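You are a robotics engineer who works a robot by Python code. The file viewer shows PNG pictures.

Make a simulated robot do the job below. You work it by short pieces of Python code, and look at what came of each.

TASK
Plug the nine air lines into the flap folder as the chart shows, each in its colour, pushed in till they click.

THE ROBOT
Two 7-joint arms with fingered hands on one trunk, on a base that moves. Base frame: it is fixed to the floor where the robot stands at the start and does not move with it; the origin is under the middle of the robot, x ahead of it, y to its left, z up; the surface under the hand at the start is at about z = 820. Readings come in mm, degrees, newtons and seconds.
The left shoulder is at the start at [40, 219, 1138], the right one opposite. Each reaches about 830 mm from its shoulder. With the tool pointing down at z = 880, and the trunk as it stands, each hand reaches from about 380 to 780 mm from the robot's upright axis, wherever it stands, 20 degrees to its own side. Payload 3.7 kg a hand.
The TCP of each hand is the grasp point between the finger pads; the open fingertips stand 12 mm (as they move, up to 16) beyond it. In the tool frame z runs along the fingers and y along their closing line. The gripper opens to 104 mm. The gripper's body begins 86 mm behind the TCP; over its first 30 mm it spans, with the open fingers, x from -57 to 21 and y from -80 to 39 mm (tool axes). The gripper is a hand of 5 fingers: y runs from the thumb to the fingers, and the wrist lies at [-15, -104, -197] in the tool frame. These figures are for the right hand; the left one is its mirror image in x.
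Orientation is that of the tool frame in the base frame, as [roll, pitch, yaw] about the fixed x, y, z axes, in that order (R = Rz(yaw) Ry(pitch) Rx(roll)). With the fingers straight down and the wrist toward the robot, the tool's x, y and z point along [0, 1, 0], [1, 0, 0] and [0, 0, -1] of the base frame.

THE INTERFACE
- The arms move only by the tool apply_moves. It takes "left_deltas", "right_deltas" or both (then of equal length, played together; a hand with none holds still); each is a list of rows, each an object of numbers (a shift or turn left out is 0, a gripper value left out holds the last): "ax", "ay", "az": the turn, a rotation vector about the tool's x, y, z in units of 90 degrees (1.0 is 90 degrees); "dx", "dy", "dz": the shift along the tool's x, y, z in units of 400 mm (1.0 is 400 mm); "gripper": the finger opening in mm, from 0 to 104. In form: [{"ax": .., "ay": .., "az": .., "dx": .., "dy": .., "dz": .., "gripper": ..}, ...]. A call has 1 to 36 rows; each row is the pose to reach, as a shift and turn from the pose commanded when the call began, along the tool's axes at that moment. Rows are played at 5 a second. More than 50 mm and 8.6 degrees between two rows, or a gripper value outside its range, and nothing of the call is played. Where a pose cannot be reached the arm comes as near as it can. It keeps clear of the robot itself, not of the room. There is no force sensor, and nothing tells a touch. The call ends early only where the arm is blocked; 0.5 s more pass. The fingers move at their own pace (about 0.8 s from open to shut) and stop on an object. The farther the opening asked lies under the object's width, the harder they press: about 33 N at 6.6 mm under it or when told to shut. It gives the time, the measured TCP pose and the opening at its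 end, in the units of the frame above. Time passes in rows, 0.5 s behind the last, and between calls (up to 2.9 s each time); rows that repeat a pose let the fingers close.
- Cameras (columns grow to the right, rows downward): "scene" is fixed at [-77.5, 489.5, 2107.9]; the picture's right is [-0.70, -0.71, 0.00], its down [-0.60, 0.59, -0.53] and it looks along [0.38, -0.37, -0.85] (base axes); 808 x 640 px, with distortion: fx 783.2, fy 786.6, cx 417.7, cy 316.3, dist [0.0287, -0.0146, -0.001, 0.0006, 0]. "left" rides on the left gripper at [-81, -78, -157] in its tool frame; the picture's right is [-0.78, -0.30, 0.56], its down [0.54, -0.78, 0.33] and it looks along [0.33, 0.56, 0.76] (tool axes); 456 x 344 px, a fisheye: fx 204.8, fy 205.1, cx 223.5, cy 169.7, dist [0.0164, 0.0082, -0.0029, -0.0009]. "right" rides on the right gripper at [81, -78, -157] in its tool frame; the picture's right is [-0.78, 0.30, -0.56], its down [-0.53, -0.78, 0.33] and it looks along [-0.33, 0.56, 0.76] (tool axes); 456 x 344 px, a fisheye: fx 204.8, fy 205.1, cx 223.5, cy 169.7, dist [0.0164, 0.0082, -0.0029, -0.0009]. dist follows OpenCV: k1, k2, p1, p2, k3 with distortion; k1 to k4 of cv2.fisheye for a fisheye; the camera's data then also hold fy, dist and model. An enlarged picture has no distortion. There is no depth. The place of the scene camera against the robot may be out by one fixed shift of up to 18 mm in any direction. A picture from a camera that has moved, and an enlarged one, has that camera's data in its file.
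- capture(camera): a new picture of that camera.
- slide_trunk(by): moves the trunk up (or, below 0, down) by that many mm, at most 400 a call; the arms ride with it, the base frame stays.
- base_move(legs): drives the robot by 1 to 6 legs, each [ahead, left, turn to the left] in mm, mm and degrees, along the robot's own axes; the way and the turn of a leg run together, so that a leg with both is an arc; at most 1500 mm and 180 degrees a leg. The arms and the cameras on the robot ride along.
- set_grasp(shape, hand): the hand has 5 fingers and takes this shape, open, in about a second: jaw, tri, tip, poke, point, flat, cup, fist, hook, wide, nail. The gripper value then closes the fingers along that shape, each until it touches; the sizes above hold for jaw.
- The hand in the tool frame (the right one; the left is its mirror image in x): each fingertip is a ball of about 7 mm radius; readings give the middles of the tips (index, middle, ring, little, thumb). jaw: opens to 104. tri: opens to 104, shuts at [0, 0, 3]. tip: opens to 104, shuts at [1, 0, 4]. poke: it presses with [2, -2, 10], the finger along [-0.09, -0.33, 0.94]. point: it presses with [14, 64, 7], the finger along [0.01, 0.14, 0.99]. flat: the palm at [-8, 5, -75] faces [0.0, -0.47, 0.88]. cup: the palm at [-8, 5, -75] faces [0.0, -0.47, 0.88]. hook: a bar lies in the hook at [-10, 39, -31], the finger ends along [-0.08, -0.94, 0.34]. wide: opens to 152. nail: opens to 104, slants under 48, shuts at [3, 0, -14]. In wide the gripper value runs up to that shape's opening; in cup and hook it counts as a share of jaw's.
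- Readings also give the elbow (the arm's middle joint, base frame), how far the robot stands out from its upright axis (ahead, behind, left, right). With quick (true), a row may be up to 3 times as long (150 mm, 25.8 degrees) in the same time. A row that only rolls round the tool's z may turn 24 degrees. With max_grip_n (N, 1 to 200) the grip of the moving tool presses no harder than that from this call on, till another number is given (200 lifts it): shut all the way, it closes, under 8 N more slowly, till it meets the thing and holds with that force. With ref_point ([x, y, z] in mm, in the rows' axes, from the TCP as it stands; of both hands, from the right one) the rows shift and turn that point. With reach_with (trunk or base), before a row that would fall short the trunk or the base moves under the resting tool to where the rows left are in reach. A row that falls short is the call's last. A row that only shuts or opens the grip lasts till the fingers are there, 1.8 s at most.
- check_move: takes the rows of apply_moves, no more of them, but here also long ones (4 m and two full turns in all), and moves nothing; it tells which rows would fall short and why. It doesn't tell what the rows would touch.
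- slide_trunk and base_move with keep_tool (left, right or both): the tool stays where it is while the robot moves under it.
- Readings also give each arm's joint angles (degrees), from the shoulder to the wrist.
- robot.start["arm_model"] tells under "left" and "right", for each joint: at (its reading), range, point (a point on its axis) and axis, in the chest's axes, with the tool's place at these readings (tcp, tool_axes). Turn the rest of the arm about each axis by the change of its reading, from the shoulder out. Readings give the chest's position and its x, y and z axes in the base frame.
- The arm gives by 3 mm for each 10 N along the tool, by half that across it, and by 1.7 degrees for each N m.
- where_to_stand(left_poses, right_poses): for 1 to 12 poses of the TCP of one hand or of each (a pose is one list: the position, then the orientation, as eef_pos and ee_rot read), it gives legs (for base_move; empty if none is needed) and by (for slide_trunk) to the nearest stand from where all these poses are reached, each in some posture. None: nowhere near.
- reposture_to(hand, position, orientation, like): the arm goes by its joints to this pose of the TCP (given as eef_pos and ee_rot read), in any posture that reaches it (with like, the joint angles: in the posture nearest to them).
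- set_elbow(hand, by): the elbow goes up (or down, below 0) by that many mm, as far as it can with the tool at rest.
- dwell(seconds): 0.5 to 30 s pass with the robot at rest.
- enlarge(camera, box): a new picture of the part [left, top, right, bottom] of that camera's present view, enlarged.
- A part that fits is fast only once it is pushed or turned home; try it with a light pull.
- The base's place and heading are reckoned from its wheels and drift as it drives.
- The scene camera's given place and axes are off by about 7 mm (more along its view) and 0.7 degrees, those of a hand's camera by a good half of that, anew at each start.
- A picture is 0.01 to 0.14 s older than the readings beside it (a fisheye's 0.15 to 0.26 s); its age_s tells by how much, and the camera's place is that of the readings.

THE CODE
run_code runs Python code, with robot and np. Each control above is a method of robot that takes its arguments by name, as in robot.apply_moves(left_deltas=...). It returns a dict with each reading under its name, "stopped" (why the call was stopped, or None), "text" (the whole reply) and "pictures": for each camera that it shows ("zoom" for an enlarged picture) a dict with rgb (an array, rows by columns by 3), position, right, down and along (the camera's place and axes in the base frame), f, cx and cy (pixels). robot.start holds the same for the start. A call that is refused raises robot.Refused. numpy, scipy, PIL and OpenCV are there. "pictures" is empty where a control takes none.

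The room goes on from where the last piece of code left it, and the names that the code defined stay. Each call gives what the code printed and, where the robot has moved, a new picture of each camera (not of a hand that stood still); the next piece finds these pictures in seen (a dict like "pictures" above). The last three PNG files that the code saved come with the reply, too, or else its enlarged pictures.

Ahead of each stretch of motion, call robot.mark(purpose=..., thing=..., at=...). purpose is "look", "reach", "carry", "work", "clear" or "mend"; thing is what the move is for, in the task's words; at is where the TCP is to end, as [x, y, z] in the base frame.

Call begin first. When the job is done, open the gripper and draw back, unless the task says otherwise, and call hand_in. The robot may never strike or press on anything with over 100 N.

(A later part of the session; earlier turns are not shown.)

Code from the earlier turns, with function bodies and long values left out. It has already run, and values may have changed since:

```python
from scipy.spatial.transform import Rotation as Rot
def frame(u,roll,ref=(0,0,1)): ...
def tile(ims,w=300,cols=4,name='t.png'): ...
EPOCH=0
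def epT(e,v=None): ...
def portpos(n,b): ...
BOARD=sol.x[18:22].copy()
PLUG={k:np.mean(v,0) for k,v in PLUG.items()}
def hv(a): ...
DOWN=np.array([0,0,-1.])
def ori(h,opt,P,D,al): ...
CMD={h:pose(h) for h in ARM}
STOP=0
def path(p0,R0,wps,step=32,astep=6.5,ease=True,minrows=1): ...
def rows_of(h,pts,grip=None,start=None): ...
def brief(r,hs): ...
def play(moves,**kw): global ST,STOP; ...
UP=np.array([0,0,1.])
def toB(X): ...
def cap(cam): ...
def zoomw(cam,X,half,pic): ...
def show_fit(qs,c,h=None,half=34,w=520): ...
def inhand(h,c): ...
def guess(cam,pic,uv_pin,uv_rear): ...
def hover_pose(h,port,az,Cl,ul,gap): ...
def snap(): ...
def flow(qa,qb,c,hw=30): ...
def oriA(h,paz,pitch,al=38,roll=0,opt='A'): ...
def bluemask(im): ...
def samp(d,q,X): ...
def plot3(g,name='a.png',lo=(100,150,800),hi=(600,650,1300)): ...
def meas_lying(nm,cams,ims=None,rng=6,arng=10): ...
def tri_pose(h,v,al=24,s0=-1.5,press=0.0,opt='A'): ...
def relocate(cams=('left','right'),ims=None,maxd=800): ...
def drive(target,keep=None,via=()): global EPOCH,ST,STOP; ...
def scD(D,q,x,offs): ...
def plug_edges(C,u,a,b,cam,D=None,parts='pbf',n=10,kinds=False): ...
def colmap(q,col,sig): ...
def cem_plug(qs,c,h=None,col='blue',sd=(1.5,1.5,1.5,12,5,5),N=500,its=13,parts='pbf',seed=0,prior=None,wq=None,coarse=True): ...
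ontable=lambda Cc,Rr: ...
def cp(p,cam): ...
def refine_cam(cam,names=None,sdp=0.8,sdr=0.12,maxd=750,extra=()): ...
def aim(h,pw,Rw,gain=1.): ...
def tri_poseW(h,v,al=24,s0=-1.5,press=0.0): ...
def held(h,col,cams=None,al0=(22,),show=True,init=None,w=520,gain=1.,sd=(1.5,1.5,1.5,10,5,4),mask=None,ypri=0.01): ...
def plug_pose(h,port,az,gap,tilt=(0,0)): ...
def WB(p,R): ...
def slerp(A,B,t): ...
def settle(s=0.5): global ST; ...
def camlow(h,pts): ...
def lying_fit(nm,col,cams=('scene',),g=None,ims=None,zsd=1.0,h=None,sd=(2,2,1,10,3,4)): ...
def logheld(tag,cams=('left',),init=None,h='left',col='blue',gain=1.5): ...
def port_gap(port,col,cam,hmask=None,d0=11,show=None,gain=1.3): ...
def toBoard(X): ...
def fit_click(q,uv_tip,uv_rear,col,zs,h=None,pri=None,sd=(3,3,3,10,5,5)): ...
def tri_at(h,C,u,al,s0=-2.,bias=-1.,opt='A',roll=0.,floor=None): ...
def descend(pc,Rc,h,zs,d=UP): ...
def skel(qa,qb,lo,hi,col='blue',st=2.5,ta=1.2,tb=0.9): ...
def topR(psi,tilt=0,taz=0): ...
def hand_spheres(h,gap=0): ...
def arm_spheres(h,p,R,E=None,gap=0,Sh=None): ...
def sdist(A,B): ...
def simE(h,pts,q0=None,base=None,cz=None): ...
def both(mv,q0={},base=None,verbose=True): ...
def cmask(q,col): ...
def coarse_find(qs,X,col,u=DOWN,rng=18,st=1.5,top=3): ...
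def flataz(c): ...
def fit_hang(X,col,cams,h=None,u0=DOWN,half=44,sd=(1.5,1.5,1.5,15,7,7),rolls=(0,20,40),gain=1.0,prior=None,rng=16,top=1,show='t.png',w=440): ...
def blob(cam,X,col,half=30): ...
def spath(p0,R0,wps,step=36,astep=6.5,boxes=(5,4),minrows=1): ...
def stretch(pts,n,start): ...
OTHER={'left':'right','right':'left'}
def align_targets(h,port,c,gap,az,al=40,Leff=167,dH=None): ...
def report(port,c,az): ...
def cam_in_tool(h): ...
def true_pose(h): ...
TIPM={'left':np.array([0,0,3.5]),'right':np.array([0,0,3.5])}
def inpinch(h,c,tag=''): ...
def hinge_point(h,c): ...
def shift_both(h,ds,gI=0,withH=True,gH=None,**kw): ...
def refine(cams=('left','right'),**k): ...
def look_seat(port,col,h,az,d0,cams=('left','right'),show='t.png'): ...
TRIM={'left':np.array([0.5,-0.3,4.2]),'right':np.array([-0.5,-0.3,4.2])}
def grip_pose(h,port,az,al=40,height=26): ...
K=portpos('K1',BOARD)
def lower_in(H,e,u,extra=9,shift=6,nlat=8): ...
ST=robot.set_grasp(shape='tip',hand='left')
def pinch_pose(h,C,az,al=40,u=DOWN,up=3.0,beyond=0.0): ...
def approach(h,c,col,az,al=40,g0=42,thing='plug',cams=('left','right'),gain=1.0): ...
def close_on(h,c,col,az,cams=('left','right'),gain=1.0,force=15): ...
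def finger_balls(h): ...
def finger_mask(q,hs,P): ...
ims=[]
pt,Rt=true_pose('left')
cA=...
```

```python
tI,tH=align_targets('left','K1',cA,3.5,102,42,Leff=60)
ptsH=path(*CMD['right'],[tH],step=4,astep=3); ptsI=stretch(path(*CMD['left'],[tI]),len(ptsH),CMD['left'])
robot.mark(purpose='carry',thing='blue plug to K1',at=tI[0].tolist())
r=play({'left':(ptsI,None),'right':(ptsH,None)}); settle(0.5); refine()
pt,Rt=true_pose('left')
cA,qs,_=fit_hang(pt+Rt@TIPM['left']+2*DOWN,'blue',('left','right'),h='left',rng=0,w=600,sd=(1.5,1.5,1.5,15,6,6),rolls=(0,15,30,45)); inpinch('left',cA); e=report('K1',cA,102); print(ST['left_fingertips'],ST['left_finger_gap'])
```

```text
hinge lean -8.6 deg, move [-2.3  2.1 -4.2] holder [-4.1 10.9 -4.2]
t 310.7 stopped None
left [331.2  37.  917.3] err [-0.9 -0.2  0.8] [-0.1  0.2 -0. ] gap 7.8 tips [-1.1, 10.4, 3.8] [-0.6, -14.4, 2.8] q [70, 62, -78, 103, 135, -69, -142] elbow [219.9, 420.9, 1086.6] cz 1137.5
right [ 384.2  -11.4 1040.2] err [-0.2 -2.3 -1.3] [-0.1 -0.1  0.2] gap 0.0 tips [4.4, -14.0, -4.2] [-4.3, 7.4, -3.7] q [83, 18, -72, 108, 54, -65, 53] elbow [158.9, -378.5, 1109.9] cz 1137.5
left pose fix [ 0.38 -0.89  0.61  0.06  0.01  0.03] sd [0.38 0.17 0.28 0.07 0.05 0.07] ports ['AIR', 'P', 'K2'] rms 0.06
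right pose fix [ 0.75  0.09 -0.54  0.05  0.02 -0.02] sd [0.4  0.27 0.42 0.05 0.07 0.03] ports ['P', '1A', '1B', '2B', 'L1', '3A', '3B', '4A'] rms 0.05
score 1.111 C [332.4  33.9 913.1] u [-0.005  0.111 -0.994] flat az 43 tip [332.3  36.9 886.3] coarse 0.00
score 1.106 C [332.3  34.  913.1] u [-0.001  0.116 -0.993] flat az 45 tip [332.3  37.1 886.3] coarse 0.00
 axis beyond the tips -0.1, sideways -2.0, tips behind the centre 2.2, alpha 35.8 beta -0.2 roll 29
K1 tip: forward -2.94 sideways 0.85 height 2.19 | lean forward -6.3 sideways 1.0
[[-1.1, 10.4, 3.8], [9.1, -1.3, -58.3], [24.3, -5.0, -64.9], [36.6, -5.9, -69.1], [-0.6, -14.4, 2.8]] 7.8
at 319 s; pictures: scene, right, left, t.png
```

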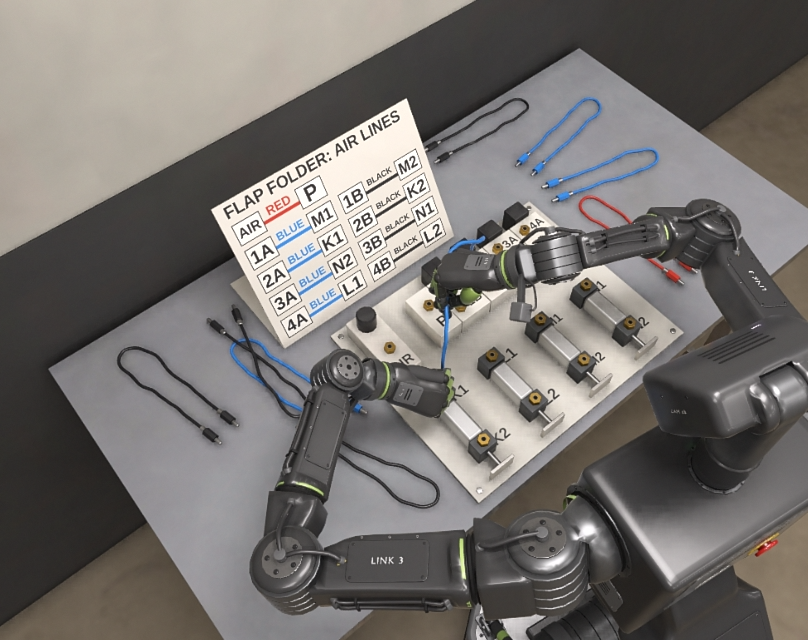

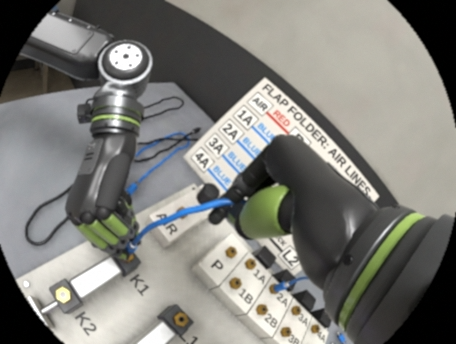

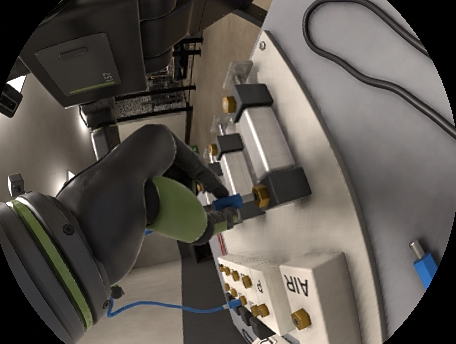

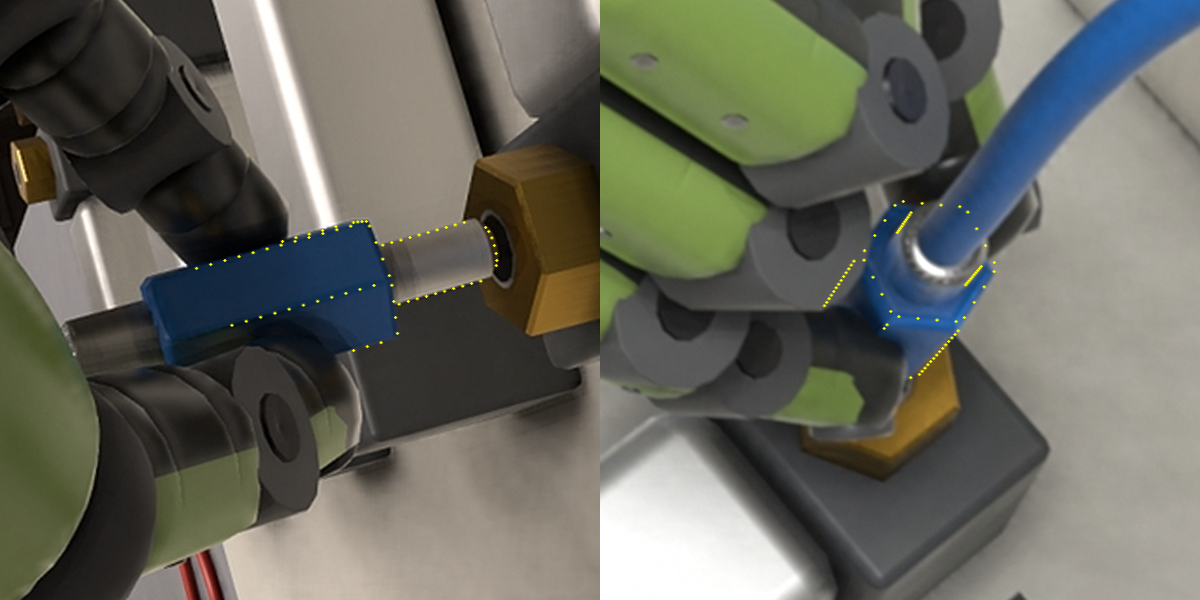

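```python
def enter(h,port,c,depth=7.0,withH=True):
    e=c[0]+27*c[1]-portpos(port,BOARD); Xh,s,_,_=hinge_point(h,c); lat=-np.r_[e[:2],0]; up=(27+s)*np.r_[c[1][:2],0]
    ds=[lat*0.6,lat-UP*max(e[2]-2,0)*0.5,lat-UP*max(e[2]-1.2,0)]+[lat+up*f-UP*(e[2]+z) for z,f in((0.8,0),(2.8,0.15),(5,0.6),(depth,1))]
    robot.mark(purpose='work',thing='plug into '+port,at=(CMD[h][0]+ds[-1]).tolist())
    return shift_both(h,ds,None,withH)
r=enter('left','K1',cA); settle(0.5); refine()
cA,qs,_=fit_hang(K+UP*20,'blue',('left','right'),h='left',rng=0,w=600,sd=(2.5,1.5,1.5,15,6,6),rolls=(0,15,30,45)); inpinch('left',cA); e=report('K1',cA,102)
```

```text
t 323.9 stopped None
left [331.8  38.4 908.2] err [0.1 1.  0.9] [-0.3  0.1 -0. ] gap 7.7 tips [-1.1, 10.4, 3.8] [1.1, -14.1, 3.5] q [68, 62, -78, 103, 135, -68, -143] elbow [218.1, 421.9, 1081.1] cz 1136.4
right [ 382.  -11. 1031.] err [-2.1 -2.1 -1.3] [-0.1 -0.1  0.2] gap 0.0 tips [5.3, -12.3, -3.0] [-4.3, 7.4, -3.7] q [82, 19, -72, 108, 52, -65, 53] elbow [156.9, -380.1, 1103.9] cz 1136.4
left pose fix [-0.7  -1.53 -1.01  0.03  0.07 -0.01] sd [0.48 0.23 0.37 0.11 0.05 0.1 ] ports ['AIR', 'K2'] rms 0.03
right pose fix [ 0.51 -0.12  0.34 -0.1  -0.05 -0.01] sd [0.38 0.26 0.42 0.05 0.07 0.03] ports ['P', '1A', '1B', '2B', 'L1', '3A', '3B', '4A'] rms 0.03
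score 1.006 C [330.9  34.2 906.7] u [ 0.048 -0.017 -0.999] flat az 45 tip [332.2  33.7 879.8] coarse 0.00
score 1.006 C [330.9  34.2 906.8] u [ 0.048 -0.014 -0.999] flat az 44 tip [332.2  33.8 879.8] coarse 0.00
 axis beyond the tips 0.4, sideways -1.5, tips behind the centre 0.3, alpha 43.6 beta -1.6 roll 28
K1 tip: forward 0.15 sideways 0.10 height -4.33 | lean forward 1.5 sideways 2.5
at 324 s; pictures: scene, right, left, t.png
```

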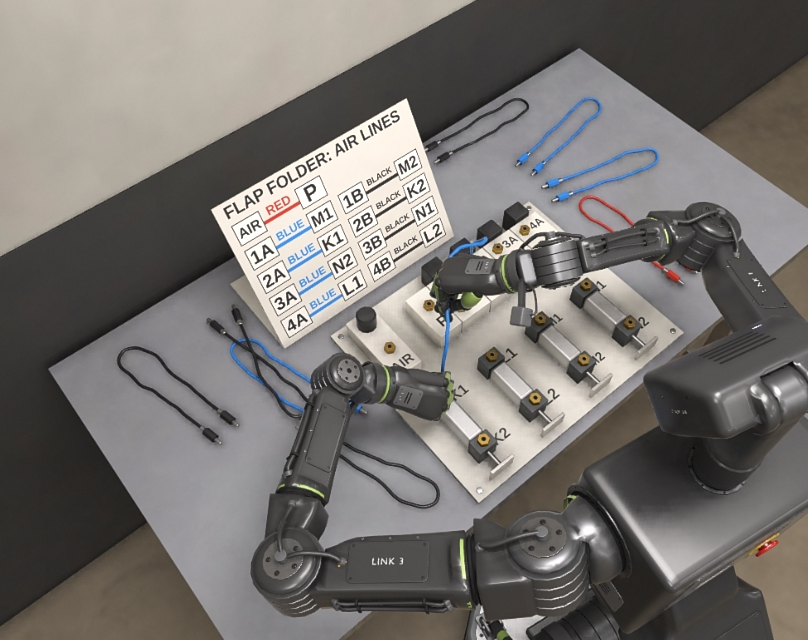

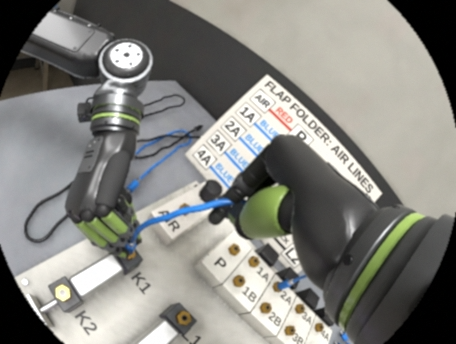

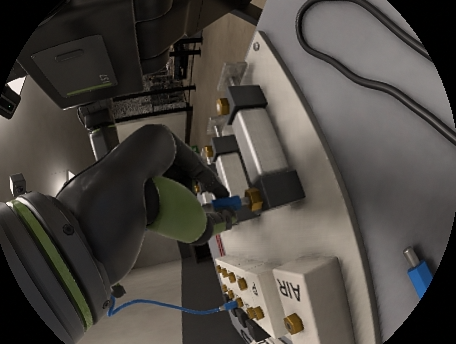

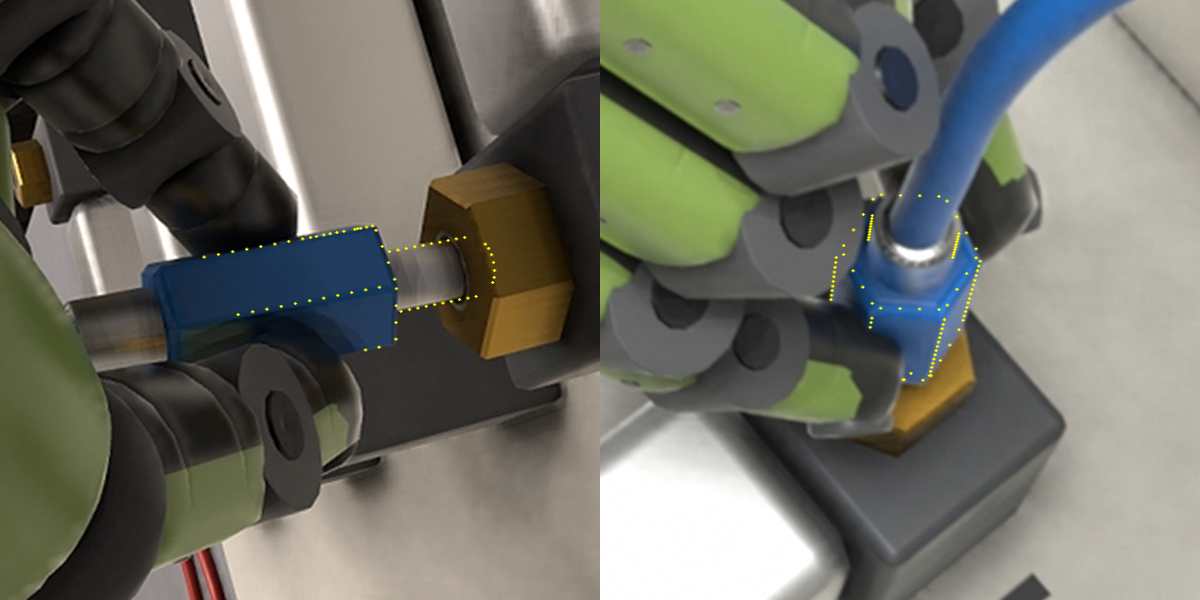

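```python
z0=true_pose('left')[0]; cor=27*np.r_[cA[1][:2],0]*0.8
r=play({'left':([(CMD['left'][0]+cor,CMD['left'][1])],0)},max_grip_n=200); PUSH0=CMD['left']; H0=CMD['right']
robot.mark(purpose='work',thing='press blue plug home in K1',at=(PUSH0[0]-UP*15).tolist())
r=play({'left':([(PUSH0[0]-UP*z,PUSH0[1]) for z in(5,10,15)],None),'right':([(H0[0]-UP*z,H0[1]) for z in(3,5,6)],None)})
cA,i1=look_seat('K1','blue','left',102,9); print('hand moved',(true_pose('left')[0]-z0).round(1)); inpinch('left',cA); print(ST['left_fingertips'],ST['left_finger_gap'])
```

```text
t 325.1 stopped None
left [332.   37.6 907.3] err [-0.7  0.6 -0. ] [-0.3  0.1 -0. ] gap 6.1 tips [-1.1, 10.4, 3.8] [-0.5, -11.1, 2.0] q [69, 61, -78, 103, 135, -68, -143] elbow [217.9, 420.2, 1079.3] cz 1136.4
t 326.3 stopped None
left [331.6  36.9 901.8] err [-1.1 -0.1  9.5] [-0.9 -0.3  0.1] gap 6.1 tips [-1.8, 10.8, 4.2] [2.7, -8.8, 0.9] q [67, 61, -78, 102, 135, -68, -144] elbow [219.8, 418.3, 1077.6] cz 1137.3
right [ 382.7  -11.  1026.7] err [-1.4 -2.1  0.4] [-0.1 -0.1  0.2] gap 0.0 tips [5.2, -14.8, -3.9] [-4.3, 7.4, -3.7] q [82, 19, -72, 108, 52, -64, 53] elbow [158.9, -382.5, 1100.7] cz 1137.3
left pose fix [-0.37 -0.21  0.08 -0.01  0.01 -0.03] sd [0.51 0.73 0.45 0.11 0.12 0.11] ports ['AIR'] rms 0.01
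right pose fix [ 0.16 -0.01  0.24 -0.09 -0.03 -0.03] sd [0.36 0.25 0.41 0.04 0.07 0.03] ports ['P', '1A', '1B', '2B', 'L1', '3A', '3B', '4A'] rms 0.03
score 0.803 C [327.9  32.2 903.3] u [ 0.151  0.086 -0.985] flat az 48 tip [332.   34.6 876.7] coarse 0.00
score 0.803 C [327.9  32.2 903.3] u [ 0.15   0.087 -0.985] flat az 48 tip [332.   34.6 876.7] coarse 0.00
K1 tip: forward -0.75 sideways 0.07 height -7.42 | lean forward -3.0 sideways 9.5
hand moved [ 0.1  1.  -5. ]
 axis beyond the tips 2.5, sideways 1.9, tips behind the centre -1.7, alpha 38.3 beta -8.6 roll 24
[[-1.8, 10.8, 4.2], [8.4, -1.6, -59.7], [24.9, -4.1, -64.3], [37.4, -6.3, -69.6], [2.7, -8.8, 0.9]] 6.1
at 326 s; pictures: scene, right, left, t.png
```

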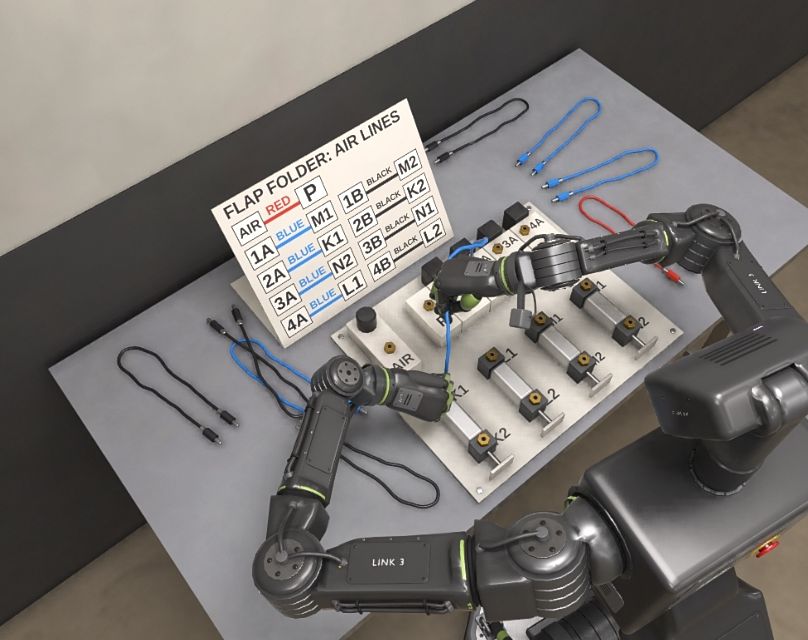

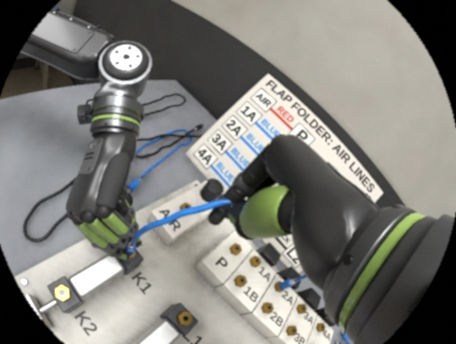

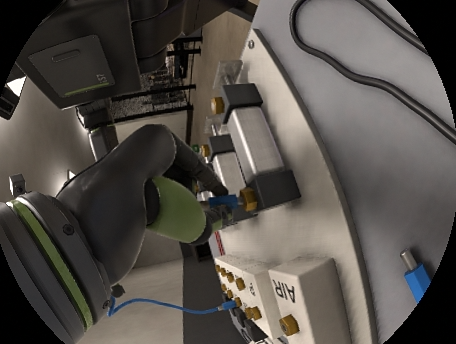

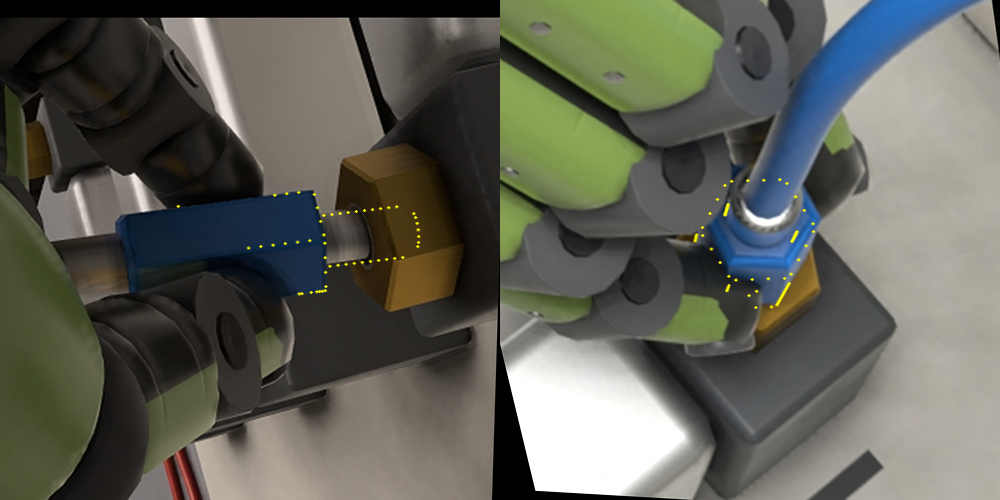

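```python
def rolled(h,pose0,az,ang,d):
    """pose0 turned thumb-down by ang about the pinch point and shifted by d (base frame)"""
    p0,R0=pose0; Re,_=epT(EPOCH); th=Re.T@(hv(az-90) if h=='left' else hv(az+90)); Q=Rot.from_rotvec(np.cross(th,DOWN)*np.radians(ang)).as_matrix()
    X=p0+R0@TIPM[h]; return X+d-Q@R0@TIPM[h],Q@R0
Sv=hv(12)
pts=[rolled('left',PUSH0,102,a,-UP*z+Sv*s) for a,z,s in((3.5,14,0.7),(7,14,1.4),(10,15,2))]
both({'left':pts})
r=play({'left':(pts,None)})
cA,i1=look_seat('K1','blue','left',102,10); print('hand moved',(true_pose('left')[0]-z0).round(1)); inpinch('left',cA); print(ST['left_fingertips'],ST['left_finger_gap'])
```

```text
left 3 rows; min margin 22 end 22 jump 4 q [66, 57, -78, 93, 142, -74, -146] elbow [ 229.  408. 1064.]
  arms gap 74 at row 2 spheres [17, 5] end 74
t 327.3 stopped None
left [334.   36.9 900.6] err [-1.1 -0.7  8.3] [-0.6  0.   0.1] gap 7.1 tips [0.2, 13.3, 4.4] [4.7, -6.3, -0.3] q [65, 58, -77, 95, 142, -74, -145] elbow [224.9, 408.8, 1064.2] cz 1137.2
left pose fix [-0.52 -0.2  -0.1   0.    0.01 -0.04] sd [0.5  0.75 0.43 0.11 0.12 0.11] ports ['AIR'] rms 0.01
right pose fix [ 0.7  -0.17 -0.12 -0.06 -0.   -0.03] sd [0.37 0.25 0.41 0.04 0.07 0.03] ports ['P', '1A', '1B', '2B', 'L1', '3A', '3B', '4A'] rms 0.04
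score 1.070 C [329.   32.9 903.3] u [ 0.12   0.058 -0.991] flat az 46 tip [332.2  34.5 876.5] coarse 0.00
score 1.053 C [328.9  32.9 903.2] u [ 0.124  0.061 -0.99 ] flat az 46 tip [332.3  34.5 876.5] coarse 0.00
K1 tip: forward -0.59 sideways 0.31 height -7.60 | lean forward -1.8 sideways 7.4
hand moved [ 2.9  1.1 -7.6]
 axis beyond the tips 1.6, sideways 2.6, tips behind the centre -4.3, alpha 39.8 beta -16.5 roll 26
[[0.2, 13.3, 4.4], [8.4, -1.6, -59.7], [24.9, -4.1, -64.3], [37.4, -6.3, -69.6], [4.7, -6.3, -0.3]] 7.1
at 327 s; pictures: scene, left, t.png
```

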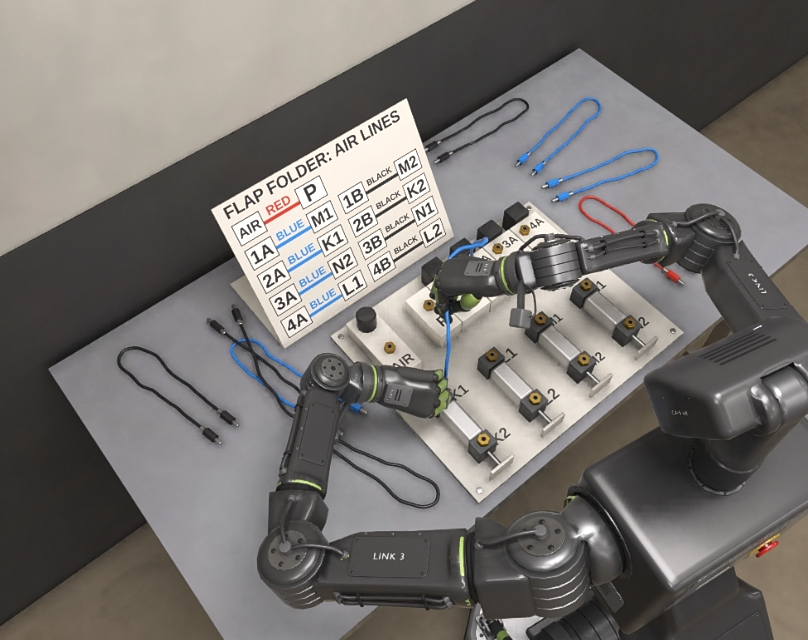

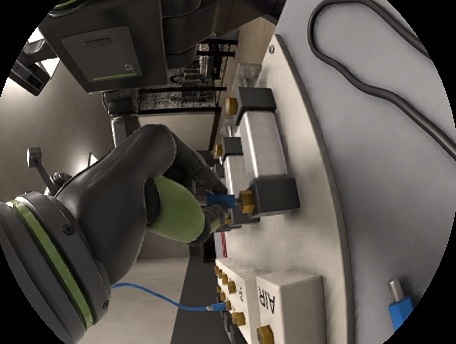

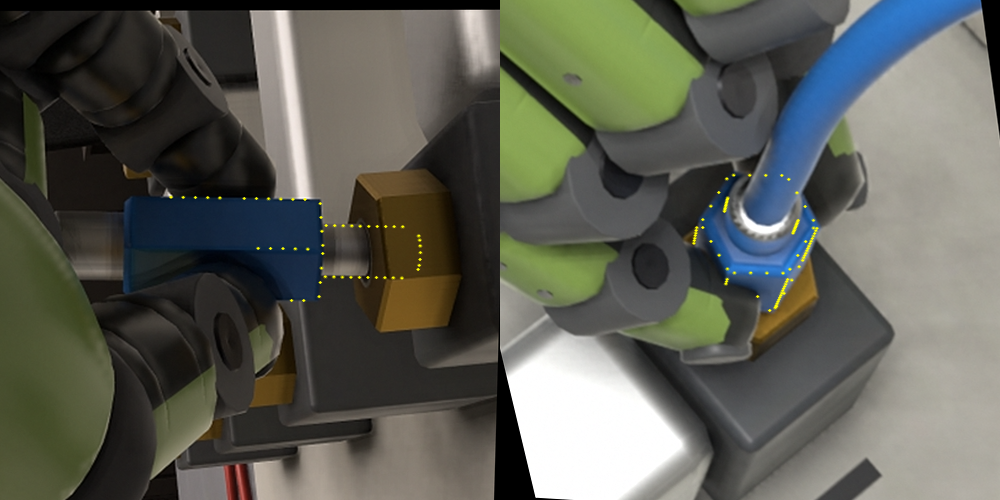

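```python
Rt0=epT(EPOCH)[0]@PUSH0[1]; Xt=K+UP*26; tgt=PUSH0[0]-cor+(Xt-Rt0@TRIM['left']-z0); pc,Rc=CMD['left']
pts=[(pc+UP*5,Rc),(0.5*(pc+tgt)+UP*2,slerp(Rc,PUSH0[1],.5)),(tgt,PUSH0[1])]
robot.mark(purpose='reach',thing='blue plug in K1 (three-finger grip)',at=tgt.tolist())
r=play({'left':(pts,[24,32,40])})
ST=robot.set_grasp(shape='tri',hand='left'); settle(0.5)
cA,i1=look_seat('K1','blue','left',102,7.5); pt,Rt=true_pose('left'); print('grip point - port',(pt+Rt@TRIM['left']-K).round(1))
```

```text
t 328.4 stopped None
left [331.9  35.4 910.1] err [-2.5 -1.8 -0.3] [-0.2 -0.2 -0.2] gap 37.4 tips [-1.0, 26.5, 4.0] [1.8, -26.9, 2.4] q [71, 62, -79, 103, 135, -68, -143] elbow [218.5, 419.6, 1083.1] cz 1133.6
left pose fix [ 0.22 -1.83 -0.89  0.02 -0.03  0.05] sd [0.47 0.23 0.36 0.11 0.05 0.09] ports ['AIR', 'K2'] rms 0.03
right pose fix [ 0.32 -0.51 -0.53 -0.11  0.04 -0.02] sd [0.37 0.26 0.42 0.05 0.07 0.03] ports ['P', '1A', '1B', '2B', 'L1', '3A', '3B', '4A'] rms 0.04
score 1.044 C [330.4  34.3 903.9] u [ 0.073 -0.014 -0.997] flat az 44 tip [332.4  33.9 876.9] coarse 0.00
score 1.044 C [330.4  34.3 903.9] u [ 0.074 -0.013 -0.997] flat az 44 tip [332.4  33.9 876.9] coarse 0.00
K1 tip: forward -0.01 sideways 0.36 height -7.17 | lean forward 1.6 sideways 4.0
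grip point - port [-0.4 -1.1 25. ]
at 330 s; pictures: scene, left, t.png
```

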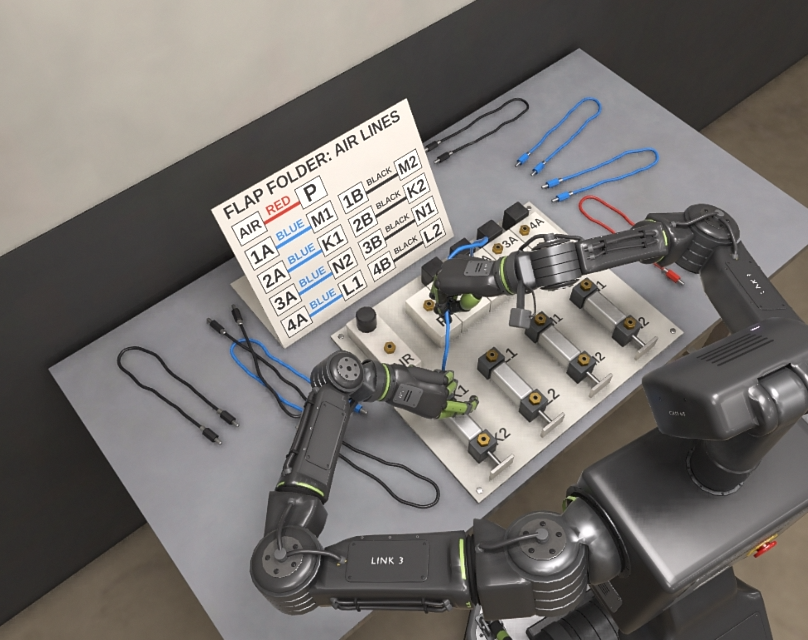

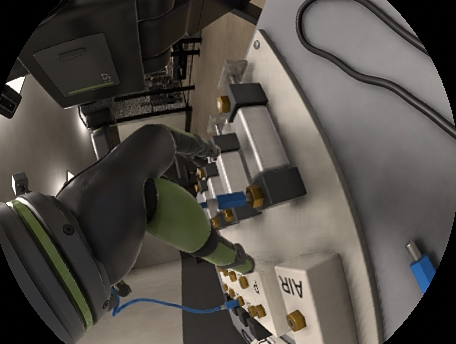

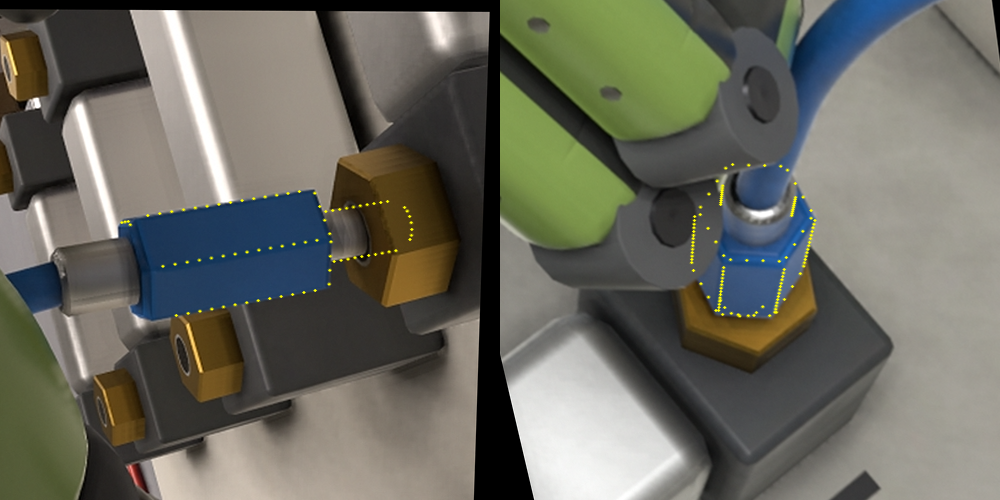

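```python
def tri_close(h,port,c,above=6.0,g=(70,40,20,0)):
    K=portpos(port,BOARD); pt,Rt=true_pose(h); Re,_=epT(EPOCH); d=np.array([K[0],K[1],c[0][2]+above])-(pt+Rt@TRIM[h]); print('centring',d.round(1))
    t1=(CMD[h][0]+Re.T@d,CMD[h][1]); robot.mark(purpose='reach',thing='plug in '+port+' (three-finger grip)',at=t1[0].tolist())
    play({h:([t1]*len(g),list(g))},max_grip_n=200)
def tri_push(h,port,depth,over=12.0,withH=True):
    global PUSH0,z0
    PUSH0=CMD[h]; z0=true_pose(h)[0]; tot=13.9-depth+over; H=OTHER[h]; zs=[tot*f for f in(0.25,0.5,0.75,0.92,1)]
    robot.mark(purpose='work',thing='press the plug home in '+port,at=(PUSH0[0]-UP*tot).tolist())
    mv={h:([(PUSH0[0]-UP*z,PUSH0[1]) for z in zs],None)}
    if withH: mv[H]=([(CMD[H][0]-UP*(13.9-depth)*z/tot,CMD[H][1]) for z in zs],None)
    play(mv)
tri_close('left','K1',cA); settle(0.5)
cA,i1=look_seat('K1','blue','left',102,7.3,show=None); print(ST['left_fingertips'],ST['left_finger_gap'])
dep=-(cA[0]+27*cA[1]-K)[2]; tri_push('left','K1',dep)
refine(); ims=[]; port_gap('K1','blue','left','left',d0=13,show=ims); print('hand moved',(true_pose('left')[0]-z0).round(1),ST['left_fingertips'],ST['left_finger_gap']); tile(i1+ims,500,3)
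```

```text
centring [0.4 1.1 0.8]
t 333.3 stopped None
left [333.1  34.6 910.1] err [-1.6 -3.7 -1.1] [-0.3 -0.1 -0.2] gap 5.6 tips [-9.1, 12.9, 4.7] [0.4, -8.9, 1.1] q [71, 62, -79, 103, 136, -69, -143] elbow [220.6, 424.0, 1080.0] cz 1133.6
left pose fix [-0.59 -0.93 -0.96  0.04  0.12  0.01] sd [0.48 0.23 0.37 0.11 0.05 0.1 ] ports ['AIR', 'K2'] rms 0.04
right pose fix [ 0.32 -0.55 -0.49 -0.11  0.04 -0.01] sd [0.37 0.26 0.42 0.05 0.07 0.03] ports ['P', '1A', '1B', '2B', 'L1', '3A', '3B', '4A'] rms 0.03
score 1.053 C [329.8  35.4 903.7] u [ 0.109 -0.072 -0.991] flat az 43 tip [332.7  33.5 876.9] coarse 0.00
score 1.050 C [329.8  35.5 903.7] u [ 0.109 -0.072 -0.991] flat az 43 tip [332.7  33.5 877. ] coarse 0.00
K1 tip: forward 0.47 sideways 0.57 height -7.16 | lean forward 5.3 sideways 5.2
[[-7.5, 13.0, 5.0], [9.3, 6.2, 2.0], [24.3, -6.1, -65.6], [36.8, -5.1, -69.9], [-0.8, -9.1, 1.2]] 5.3
!! time: 335.9
left_eef_pos: [332.0, 34.6, 910.5]
left_ee_rot: [-178.0, -49.0, -79.1]
left_finger_gap: 4.5
left_shape: tri
left_fingertips: [[-10.8, 11.0, 4.3], [9.3, 6.2, 2.0], [25.0, -3.6, -65.9], [37.8, -4.7, -69.9], [-0.8, -9.1, 1.2]]
left_joint angles: [69.6, 61.4, -78.4, 102.2, 136.0, -68.5, -144.3]
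left_elbow: [222.2, 421.4, 1078.2]
right_eef_pos: [383.5, -8.7, 1019.9]
right_ee_rot: [162.9, -8.6, 117.6]
right_finger_gap: 0.0
right_shape: tip
right_fingertips: [[5.6, -13.3, -2.6], [-9.5, -1.9, -57.8], [-24.7, -4.7, -66.2], [-35.9, -4.8, -69.1], [-4.3, 7.4, -3.7]]
right_joint angles: [81.1, 18.3, -72.6, 107.4, 51.3, -63.8, 52.7]
right_elbow: [159.7, -378.1, 1092.6]
left joints allow a turn about the tool's z of: [80.0, -150.0]
right joints allow a turn about the tool's z of: [140.0, -190.0]
trunk travel left (down, up): [-373.0, 99.0]
robot x, y, heading: [-98.9, -1.1, -14.9]
stands out: [515.0, 363.0, 558.0, 364.0]
chest position: [-99.8, 0.7, 1132.9]
chest axes: [[0.967, -0.2548, 0.0011], [0.2548, 0.967, 0.0004], [-0.0012, -0.0001, 1.0]]
t 335.9 stopped None
left [332.   34.6 910.5] err [-2.7 -3.7 18. ] [-1.2 -0.5  0. ] gap 4.5 tips [-10.8, 11.0, 4.3] [-0.8, -9.1, 1.2] q [70, 61, -78, 102, 136, -68, -144] elbow [222.2, 421.4, 1078.2] cz 1132.9
right [ 383.5   -8.7 1019.9] err [-0.6  0.2  0.3] [ 0.2 -0.3  0.3] gap 0.0 tips [5.6, -13.3, -2.6] [-4.3, 7.4, -3.7] q [81, 18, -73, 107, 51, -64, 53] elbow [159.7, -378.1, 1092.6] cz 1132.9
Traceback (most recent call last):
  File "code143", line 15, in <module>
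    dep=-(cA[0]+27*cA[1]-K)[2]; tri_push('left','K1',dep)
                                ~~~~~~~~^^^^^^^^^^^^^^^^^
  File "code143", line 12, in tri_push
    play(mv)
    ~~~~^^^^
  File "code15", line 65, in play
    raise RuntimeError('move stopped')
RuntimeError: move stopped
at 336 s; pictures: scene, right, left, 2405_zoom.png, 2407_zoom.png, 2409_zoom.png
```

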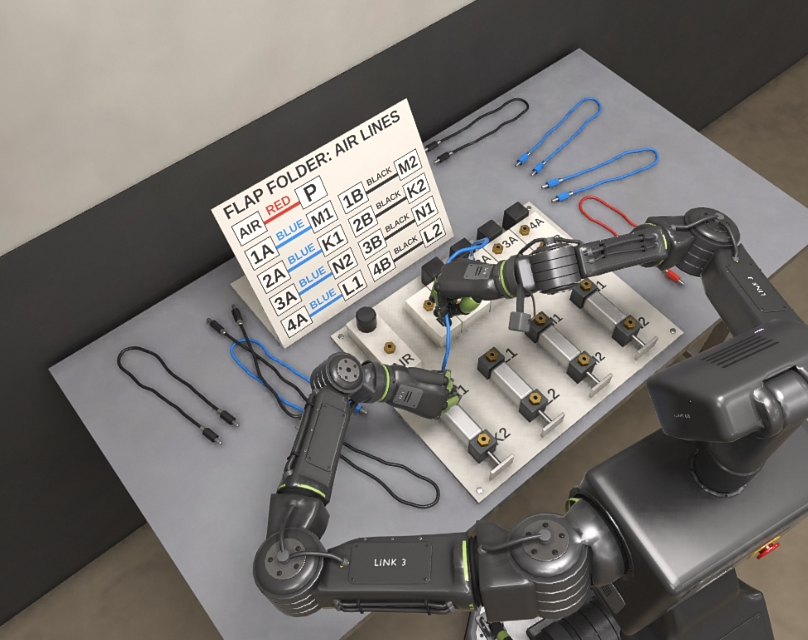

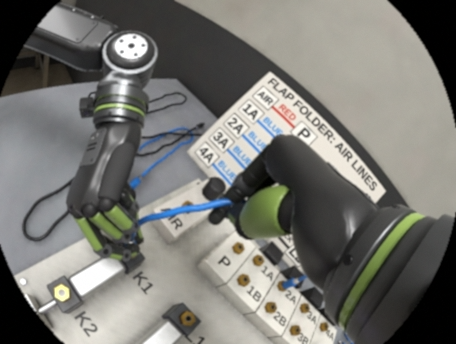

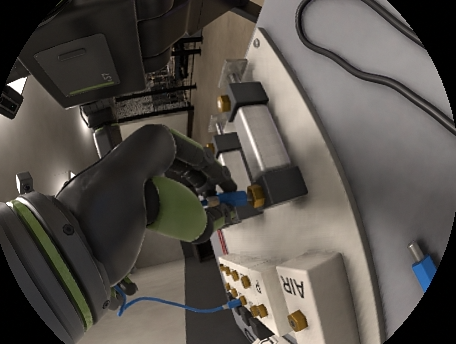

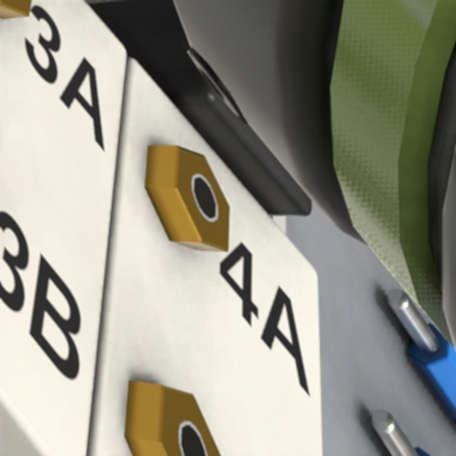

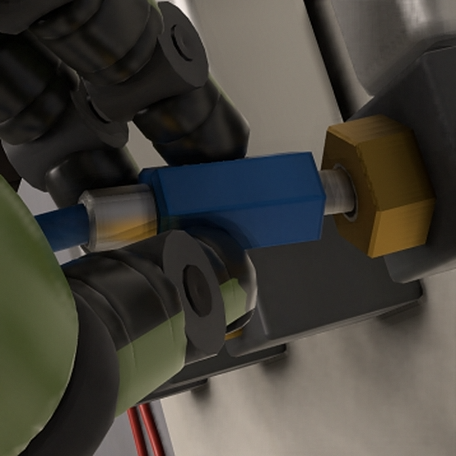

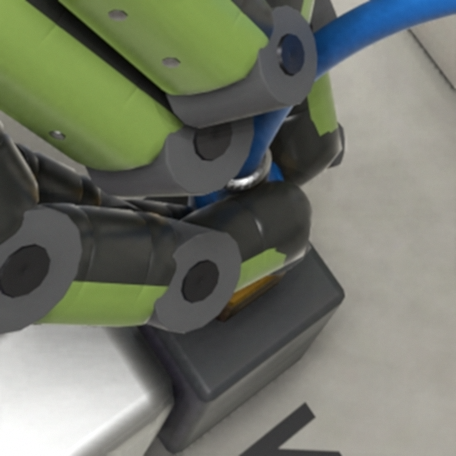

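```python
tot=13.9-dep+12; CMD['left']=(PUSH0[0]-UP*tot,PUSH0[1])
robot.mark(purpose='mend',thing='blue plug in K1 (unload)',at=PUSH0[0].tolist())
r=robot.apply_moves(left_deltas=rows_of('left',[(PUSH0[0]-UP*z,PUSH0[1]) for z in(9,2,0,0)],[0,0,26,30])); ST=r; CMD['left']=PUSH0; STOP+=1; brief(r,['left']); settle(0.5)
print('right cmd',CMD['right'][0],H0[0])
cA,i1=look_seat('K1','blue','left',102,7.3); pt,Rt=true_pose('left'); print('grip point - port',(pt+Rt@TRIM['left']-K).round(1)); inpinch('left',cA)
```

```text
t 337.5 stopped None
left [334.1  39.  911.1] err [-0.6  0.7 -0.1] [-0.1 -0.  -0.3] gap 30.7 tips [-8.4, 21.8, 3.9] [-0.5, -23.1, 2.9] q [70, 62, -78, 103, 135, -69, -142] elbow [219.2, 420.2, 1077.0] cz 1133.1
right cmd [ 383.5   -8.7 1019.9] [ 384.06791553   -8.93775128 1032.30213204]
left pose fix [ 0.54 -1.44 -0.05  0.04 -0.05  0.02] sd [0.37 0.15 0.24 0.05 0.04 0.07] ports ['AIR', 'P', 'K2', 'L1'] rms 0.04
right pose fix [ 1.26  0.32 -0.37  0.01 -0.01  0.04] sd [0.38 0.25 0.41 0.04 0.07 0.03] ports ['P', '1A', '1B', '2B', 'L1', '3A', '3B', '4A'] rms 0.06
score 0.920 C [329.7  34.9 903.7] u [ 0.079 -0.051 -0.996] flat az 42 tip [331.8  33.5 876.8] coarse 0.00
score 0.919 C [329.7  34.9 903.7] u [ 0.079 -0.052 -0.996] flat az 43 tip [331.8  33.5 876.8] coarse 0.00
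K1 tip: forward 0.23 sideways -0.28 height -7.33 | lean forward 3.8 sideways 3.8
grip point - port [ 0.6  2.4 27.1]
 axis beyond the tips 0.4, sideways 3.7, tips behind the centre 7.4, alpha 46.0 beta -2.8 roll 30
at 344 s; pictures: scene, left, t.png
```

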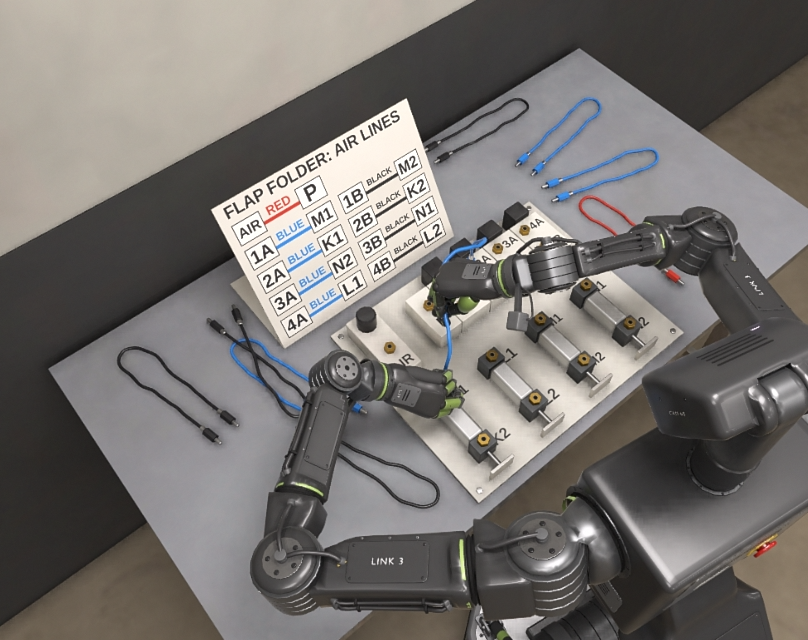

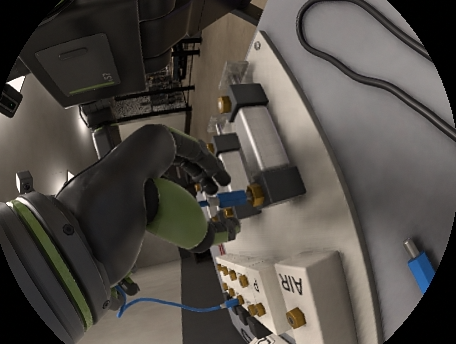

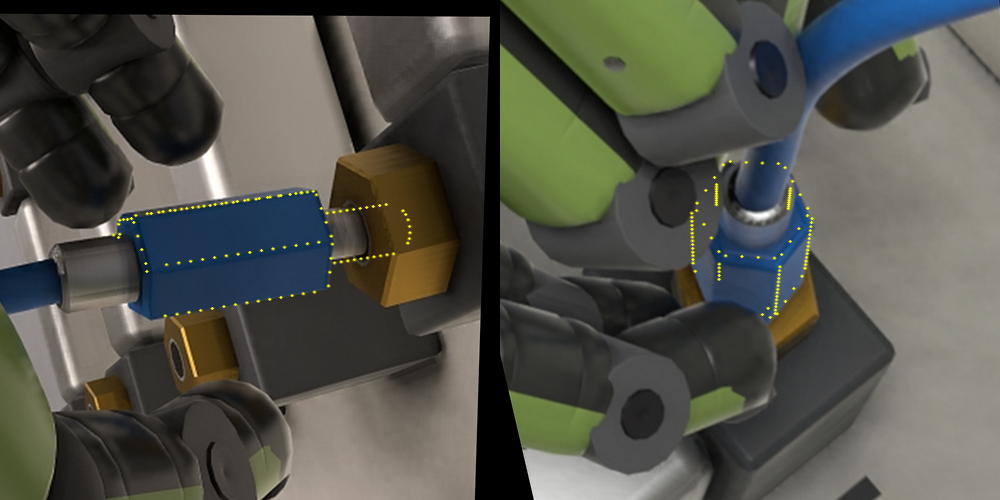

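```python
def seat_state(h,port,col,az,d0,cams=('left','right'),gain=1.0,c0=None):
    K=portpos(port,BOARD); refine(cams)
    pri=lambda Cc,Rr:0.03*(((Cc+(27-d0*0.55)*Rr[:,:,0])[:,:2]-K[:2])**2).sum(1)/0.4**2
    qs=[zoomw(c,K+UP*(27-d0),34,cap(c))[1] for c in cams]; qs=[q for q in qs if q is not None]
    if gain!=1:
        for q in qs: q['rgb']=np.clip(q['rgb'].astype(float)*gain,0,255).astype(np.uint8)
    res=[cem_plug(qs,(K+UP*(27-d),)+frame(DOWN,np.radians(ro),(1,0,0)),h,col,seed=i,sd=(2,.8,.8,12,3,3),prior=pri) for i,(ro,d) in enumerate(((0,d0),(20,d0-2),(40,min(d0+2,13.9)),(30,d0)))]
    res.sort(key=lambda r:-r[1]); c,s,_=res[0]; D=-hv(az); S=np.cross(UP,D); dep=-(c[0]+27*c[1]-K)[2]
    pt,Rt=true_pose(h); g=pt+Rt@TRIM[h]-K
    print('%s depth %.1f lean fwd %.1f side %.1f flat az %.0f score %.2f | grip fwd %.1f side %.1f up %.1f | t %.1f'%(port,dep,np.degrees(c[1]@D),np.degrees(c[1]@S),flataz(c),s,g@D,g@S,g[2],ST['time']),[ST[h+'_fingertips'][i] for i in(0,1,4)])
    return c,dep,g,show_fit(qs,c,h,w=400)
Dv=-hv(102); Rn=ori('left','A',DOWN,Dv,40); Xt=np.array([K[0],K[1],cA[0][2]+4])-2.5*Dv
t1=aim('left',Xt-Rn@TRIM['left'],Rn)
robot.mark(purpose='mend',thing='blue plug in K1 (grip anew)',at=t1[0].tolist())
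r=play({'left':([t1,t1],28),'right':([(CMD['right'][0]+UP*z,CMD['right'][1]) for z in(3,6)],None)}); settle(0.5)
cA,dep,g0,i0=seat_state('left','K1','blue',102,7.3)
r=play({'left':([t1,t1],[18,0])}); settle(0.5)
cA,dep,g1,i1=seat_state('left','K1','blue',102,7.3); tile(i0+i1,450,2)
```

```text
t 349.3 stopped None
left [333.3  38.  908.3] err [-0.3 -0.4  0.8] [-0.  -0.2  0. ] gap 27.8 tips [-8.0, 20.4, 4.2] [0.1, -21.6, 3.0] q [68, 62, -78, 102, 137, -68, -146] elbow [216.9, 422.3, 1079.2] cz 1137.5
right [ 383.8   -8.9 1024.7] err [ 0.3 -0.2 -1.2] [-0.2  0.2 -0.1] gap 0.0 tips [4.7, -13.5, -3.4] [-4.3, 7.4, -3.7] q [82, 19, -73, 108, 52, -64, 53] elbow [159.1, -378.5, 1098.0] cz 1137.5
left pose fix [ 0.58  0.43 -0.47  0.04  0.    0.06] sd [0.52 0.76 0.47 0.11 0.12 0.11] ports ['AIR'] rms 0.02
right pose fix [ 1.02  0.11 -0.12 -0.07 -0.01 -0.03] sd [0.38 0.25 0.41 0.04 0.07 0.03] ports ['P', '1A', '1B', '2B', 'L1', '3A', '3B', '4A'] rms 0.04
K1 depth 7.5 lean fwd 2.7 side 3.7 flat az 41 score 1.00 | grip fwd -1.5 side 0.4 up 23.5 | t 349.9 [[-8.0, 20.4, 4.2], [9.2, 21.5, 3.4], [0.1, -21.6, 3.0]]
t 351.4 stopped None
left [333.2  37.5 908.7] err [-0.4 -0.9  1.2] [-0.  -0.2  0. ] gap 13.0 tips [-8.2, 13.4, 2.7] [-1.1, -8.7, 0.8] q [68, 62, -78, 102, 137, -68, -146] elbow [216.9, 422.3, 1079.2] cz 1137.3
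left pose fix [ 0.45  0.3  -0.27  0.03 -0.    0.04] sd [0.51 0.74 0.46 0.11 0.12 0.11] ports ['AIR'] rms 0.01
right pose fix [ 0.94 -0.1   0.04 -0.06 -0.02 -0.03] sd [0.37 0.25 0.41 0.04 0.07 0.03] ports ['P', '1A', '1B', '2B', 'L1', '3A', '3B', '4A'] rms 0.04
K1 depth 7.3 lean fwd 4.9 side 4.3 flat az 44 score 0.89 | grip fwd -1.3 side 0.3 up 23.2 | t 351.9 [[-8.4, 11.7, 3.1], [9.4, 11.6, 2.5], [-0.8, -8.8, 1.5]]
at 352 s; pictures: scene, right, left, t.png
```

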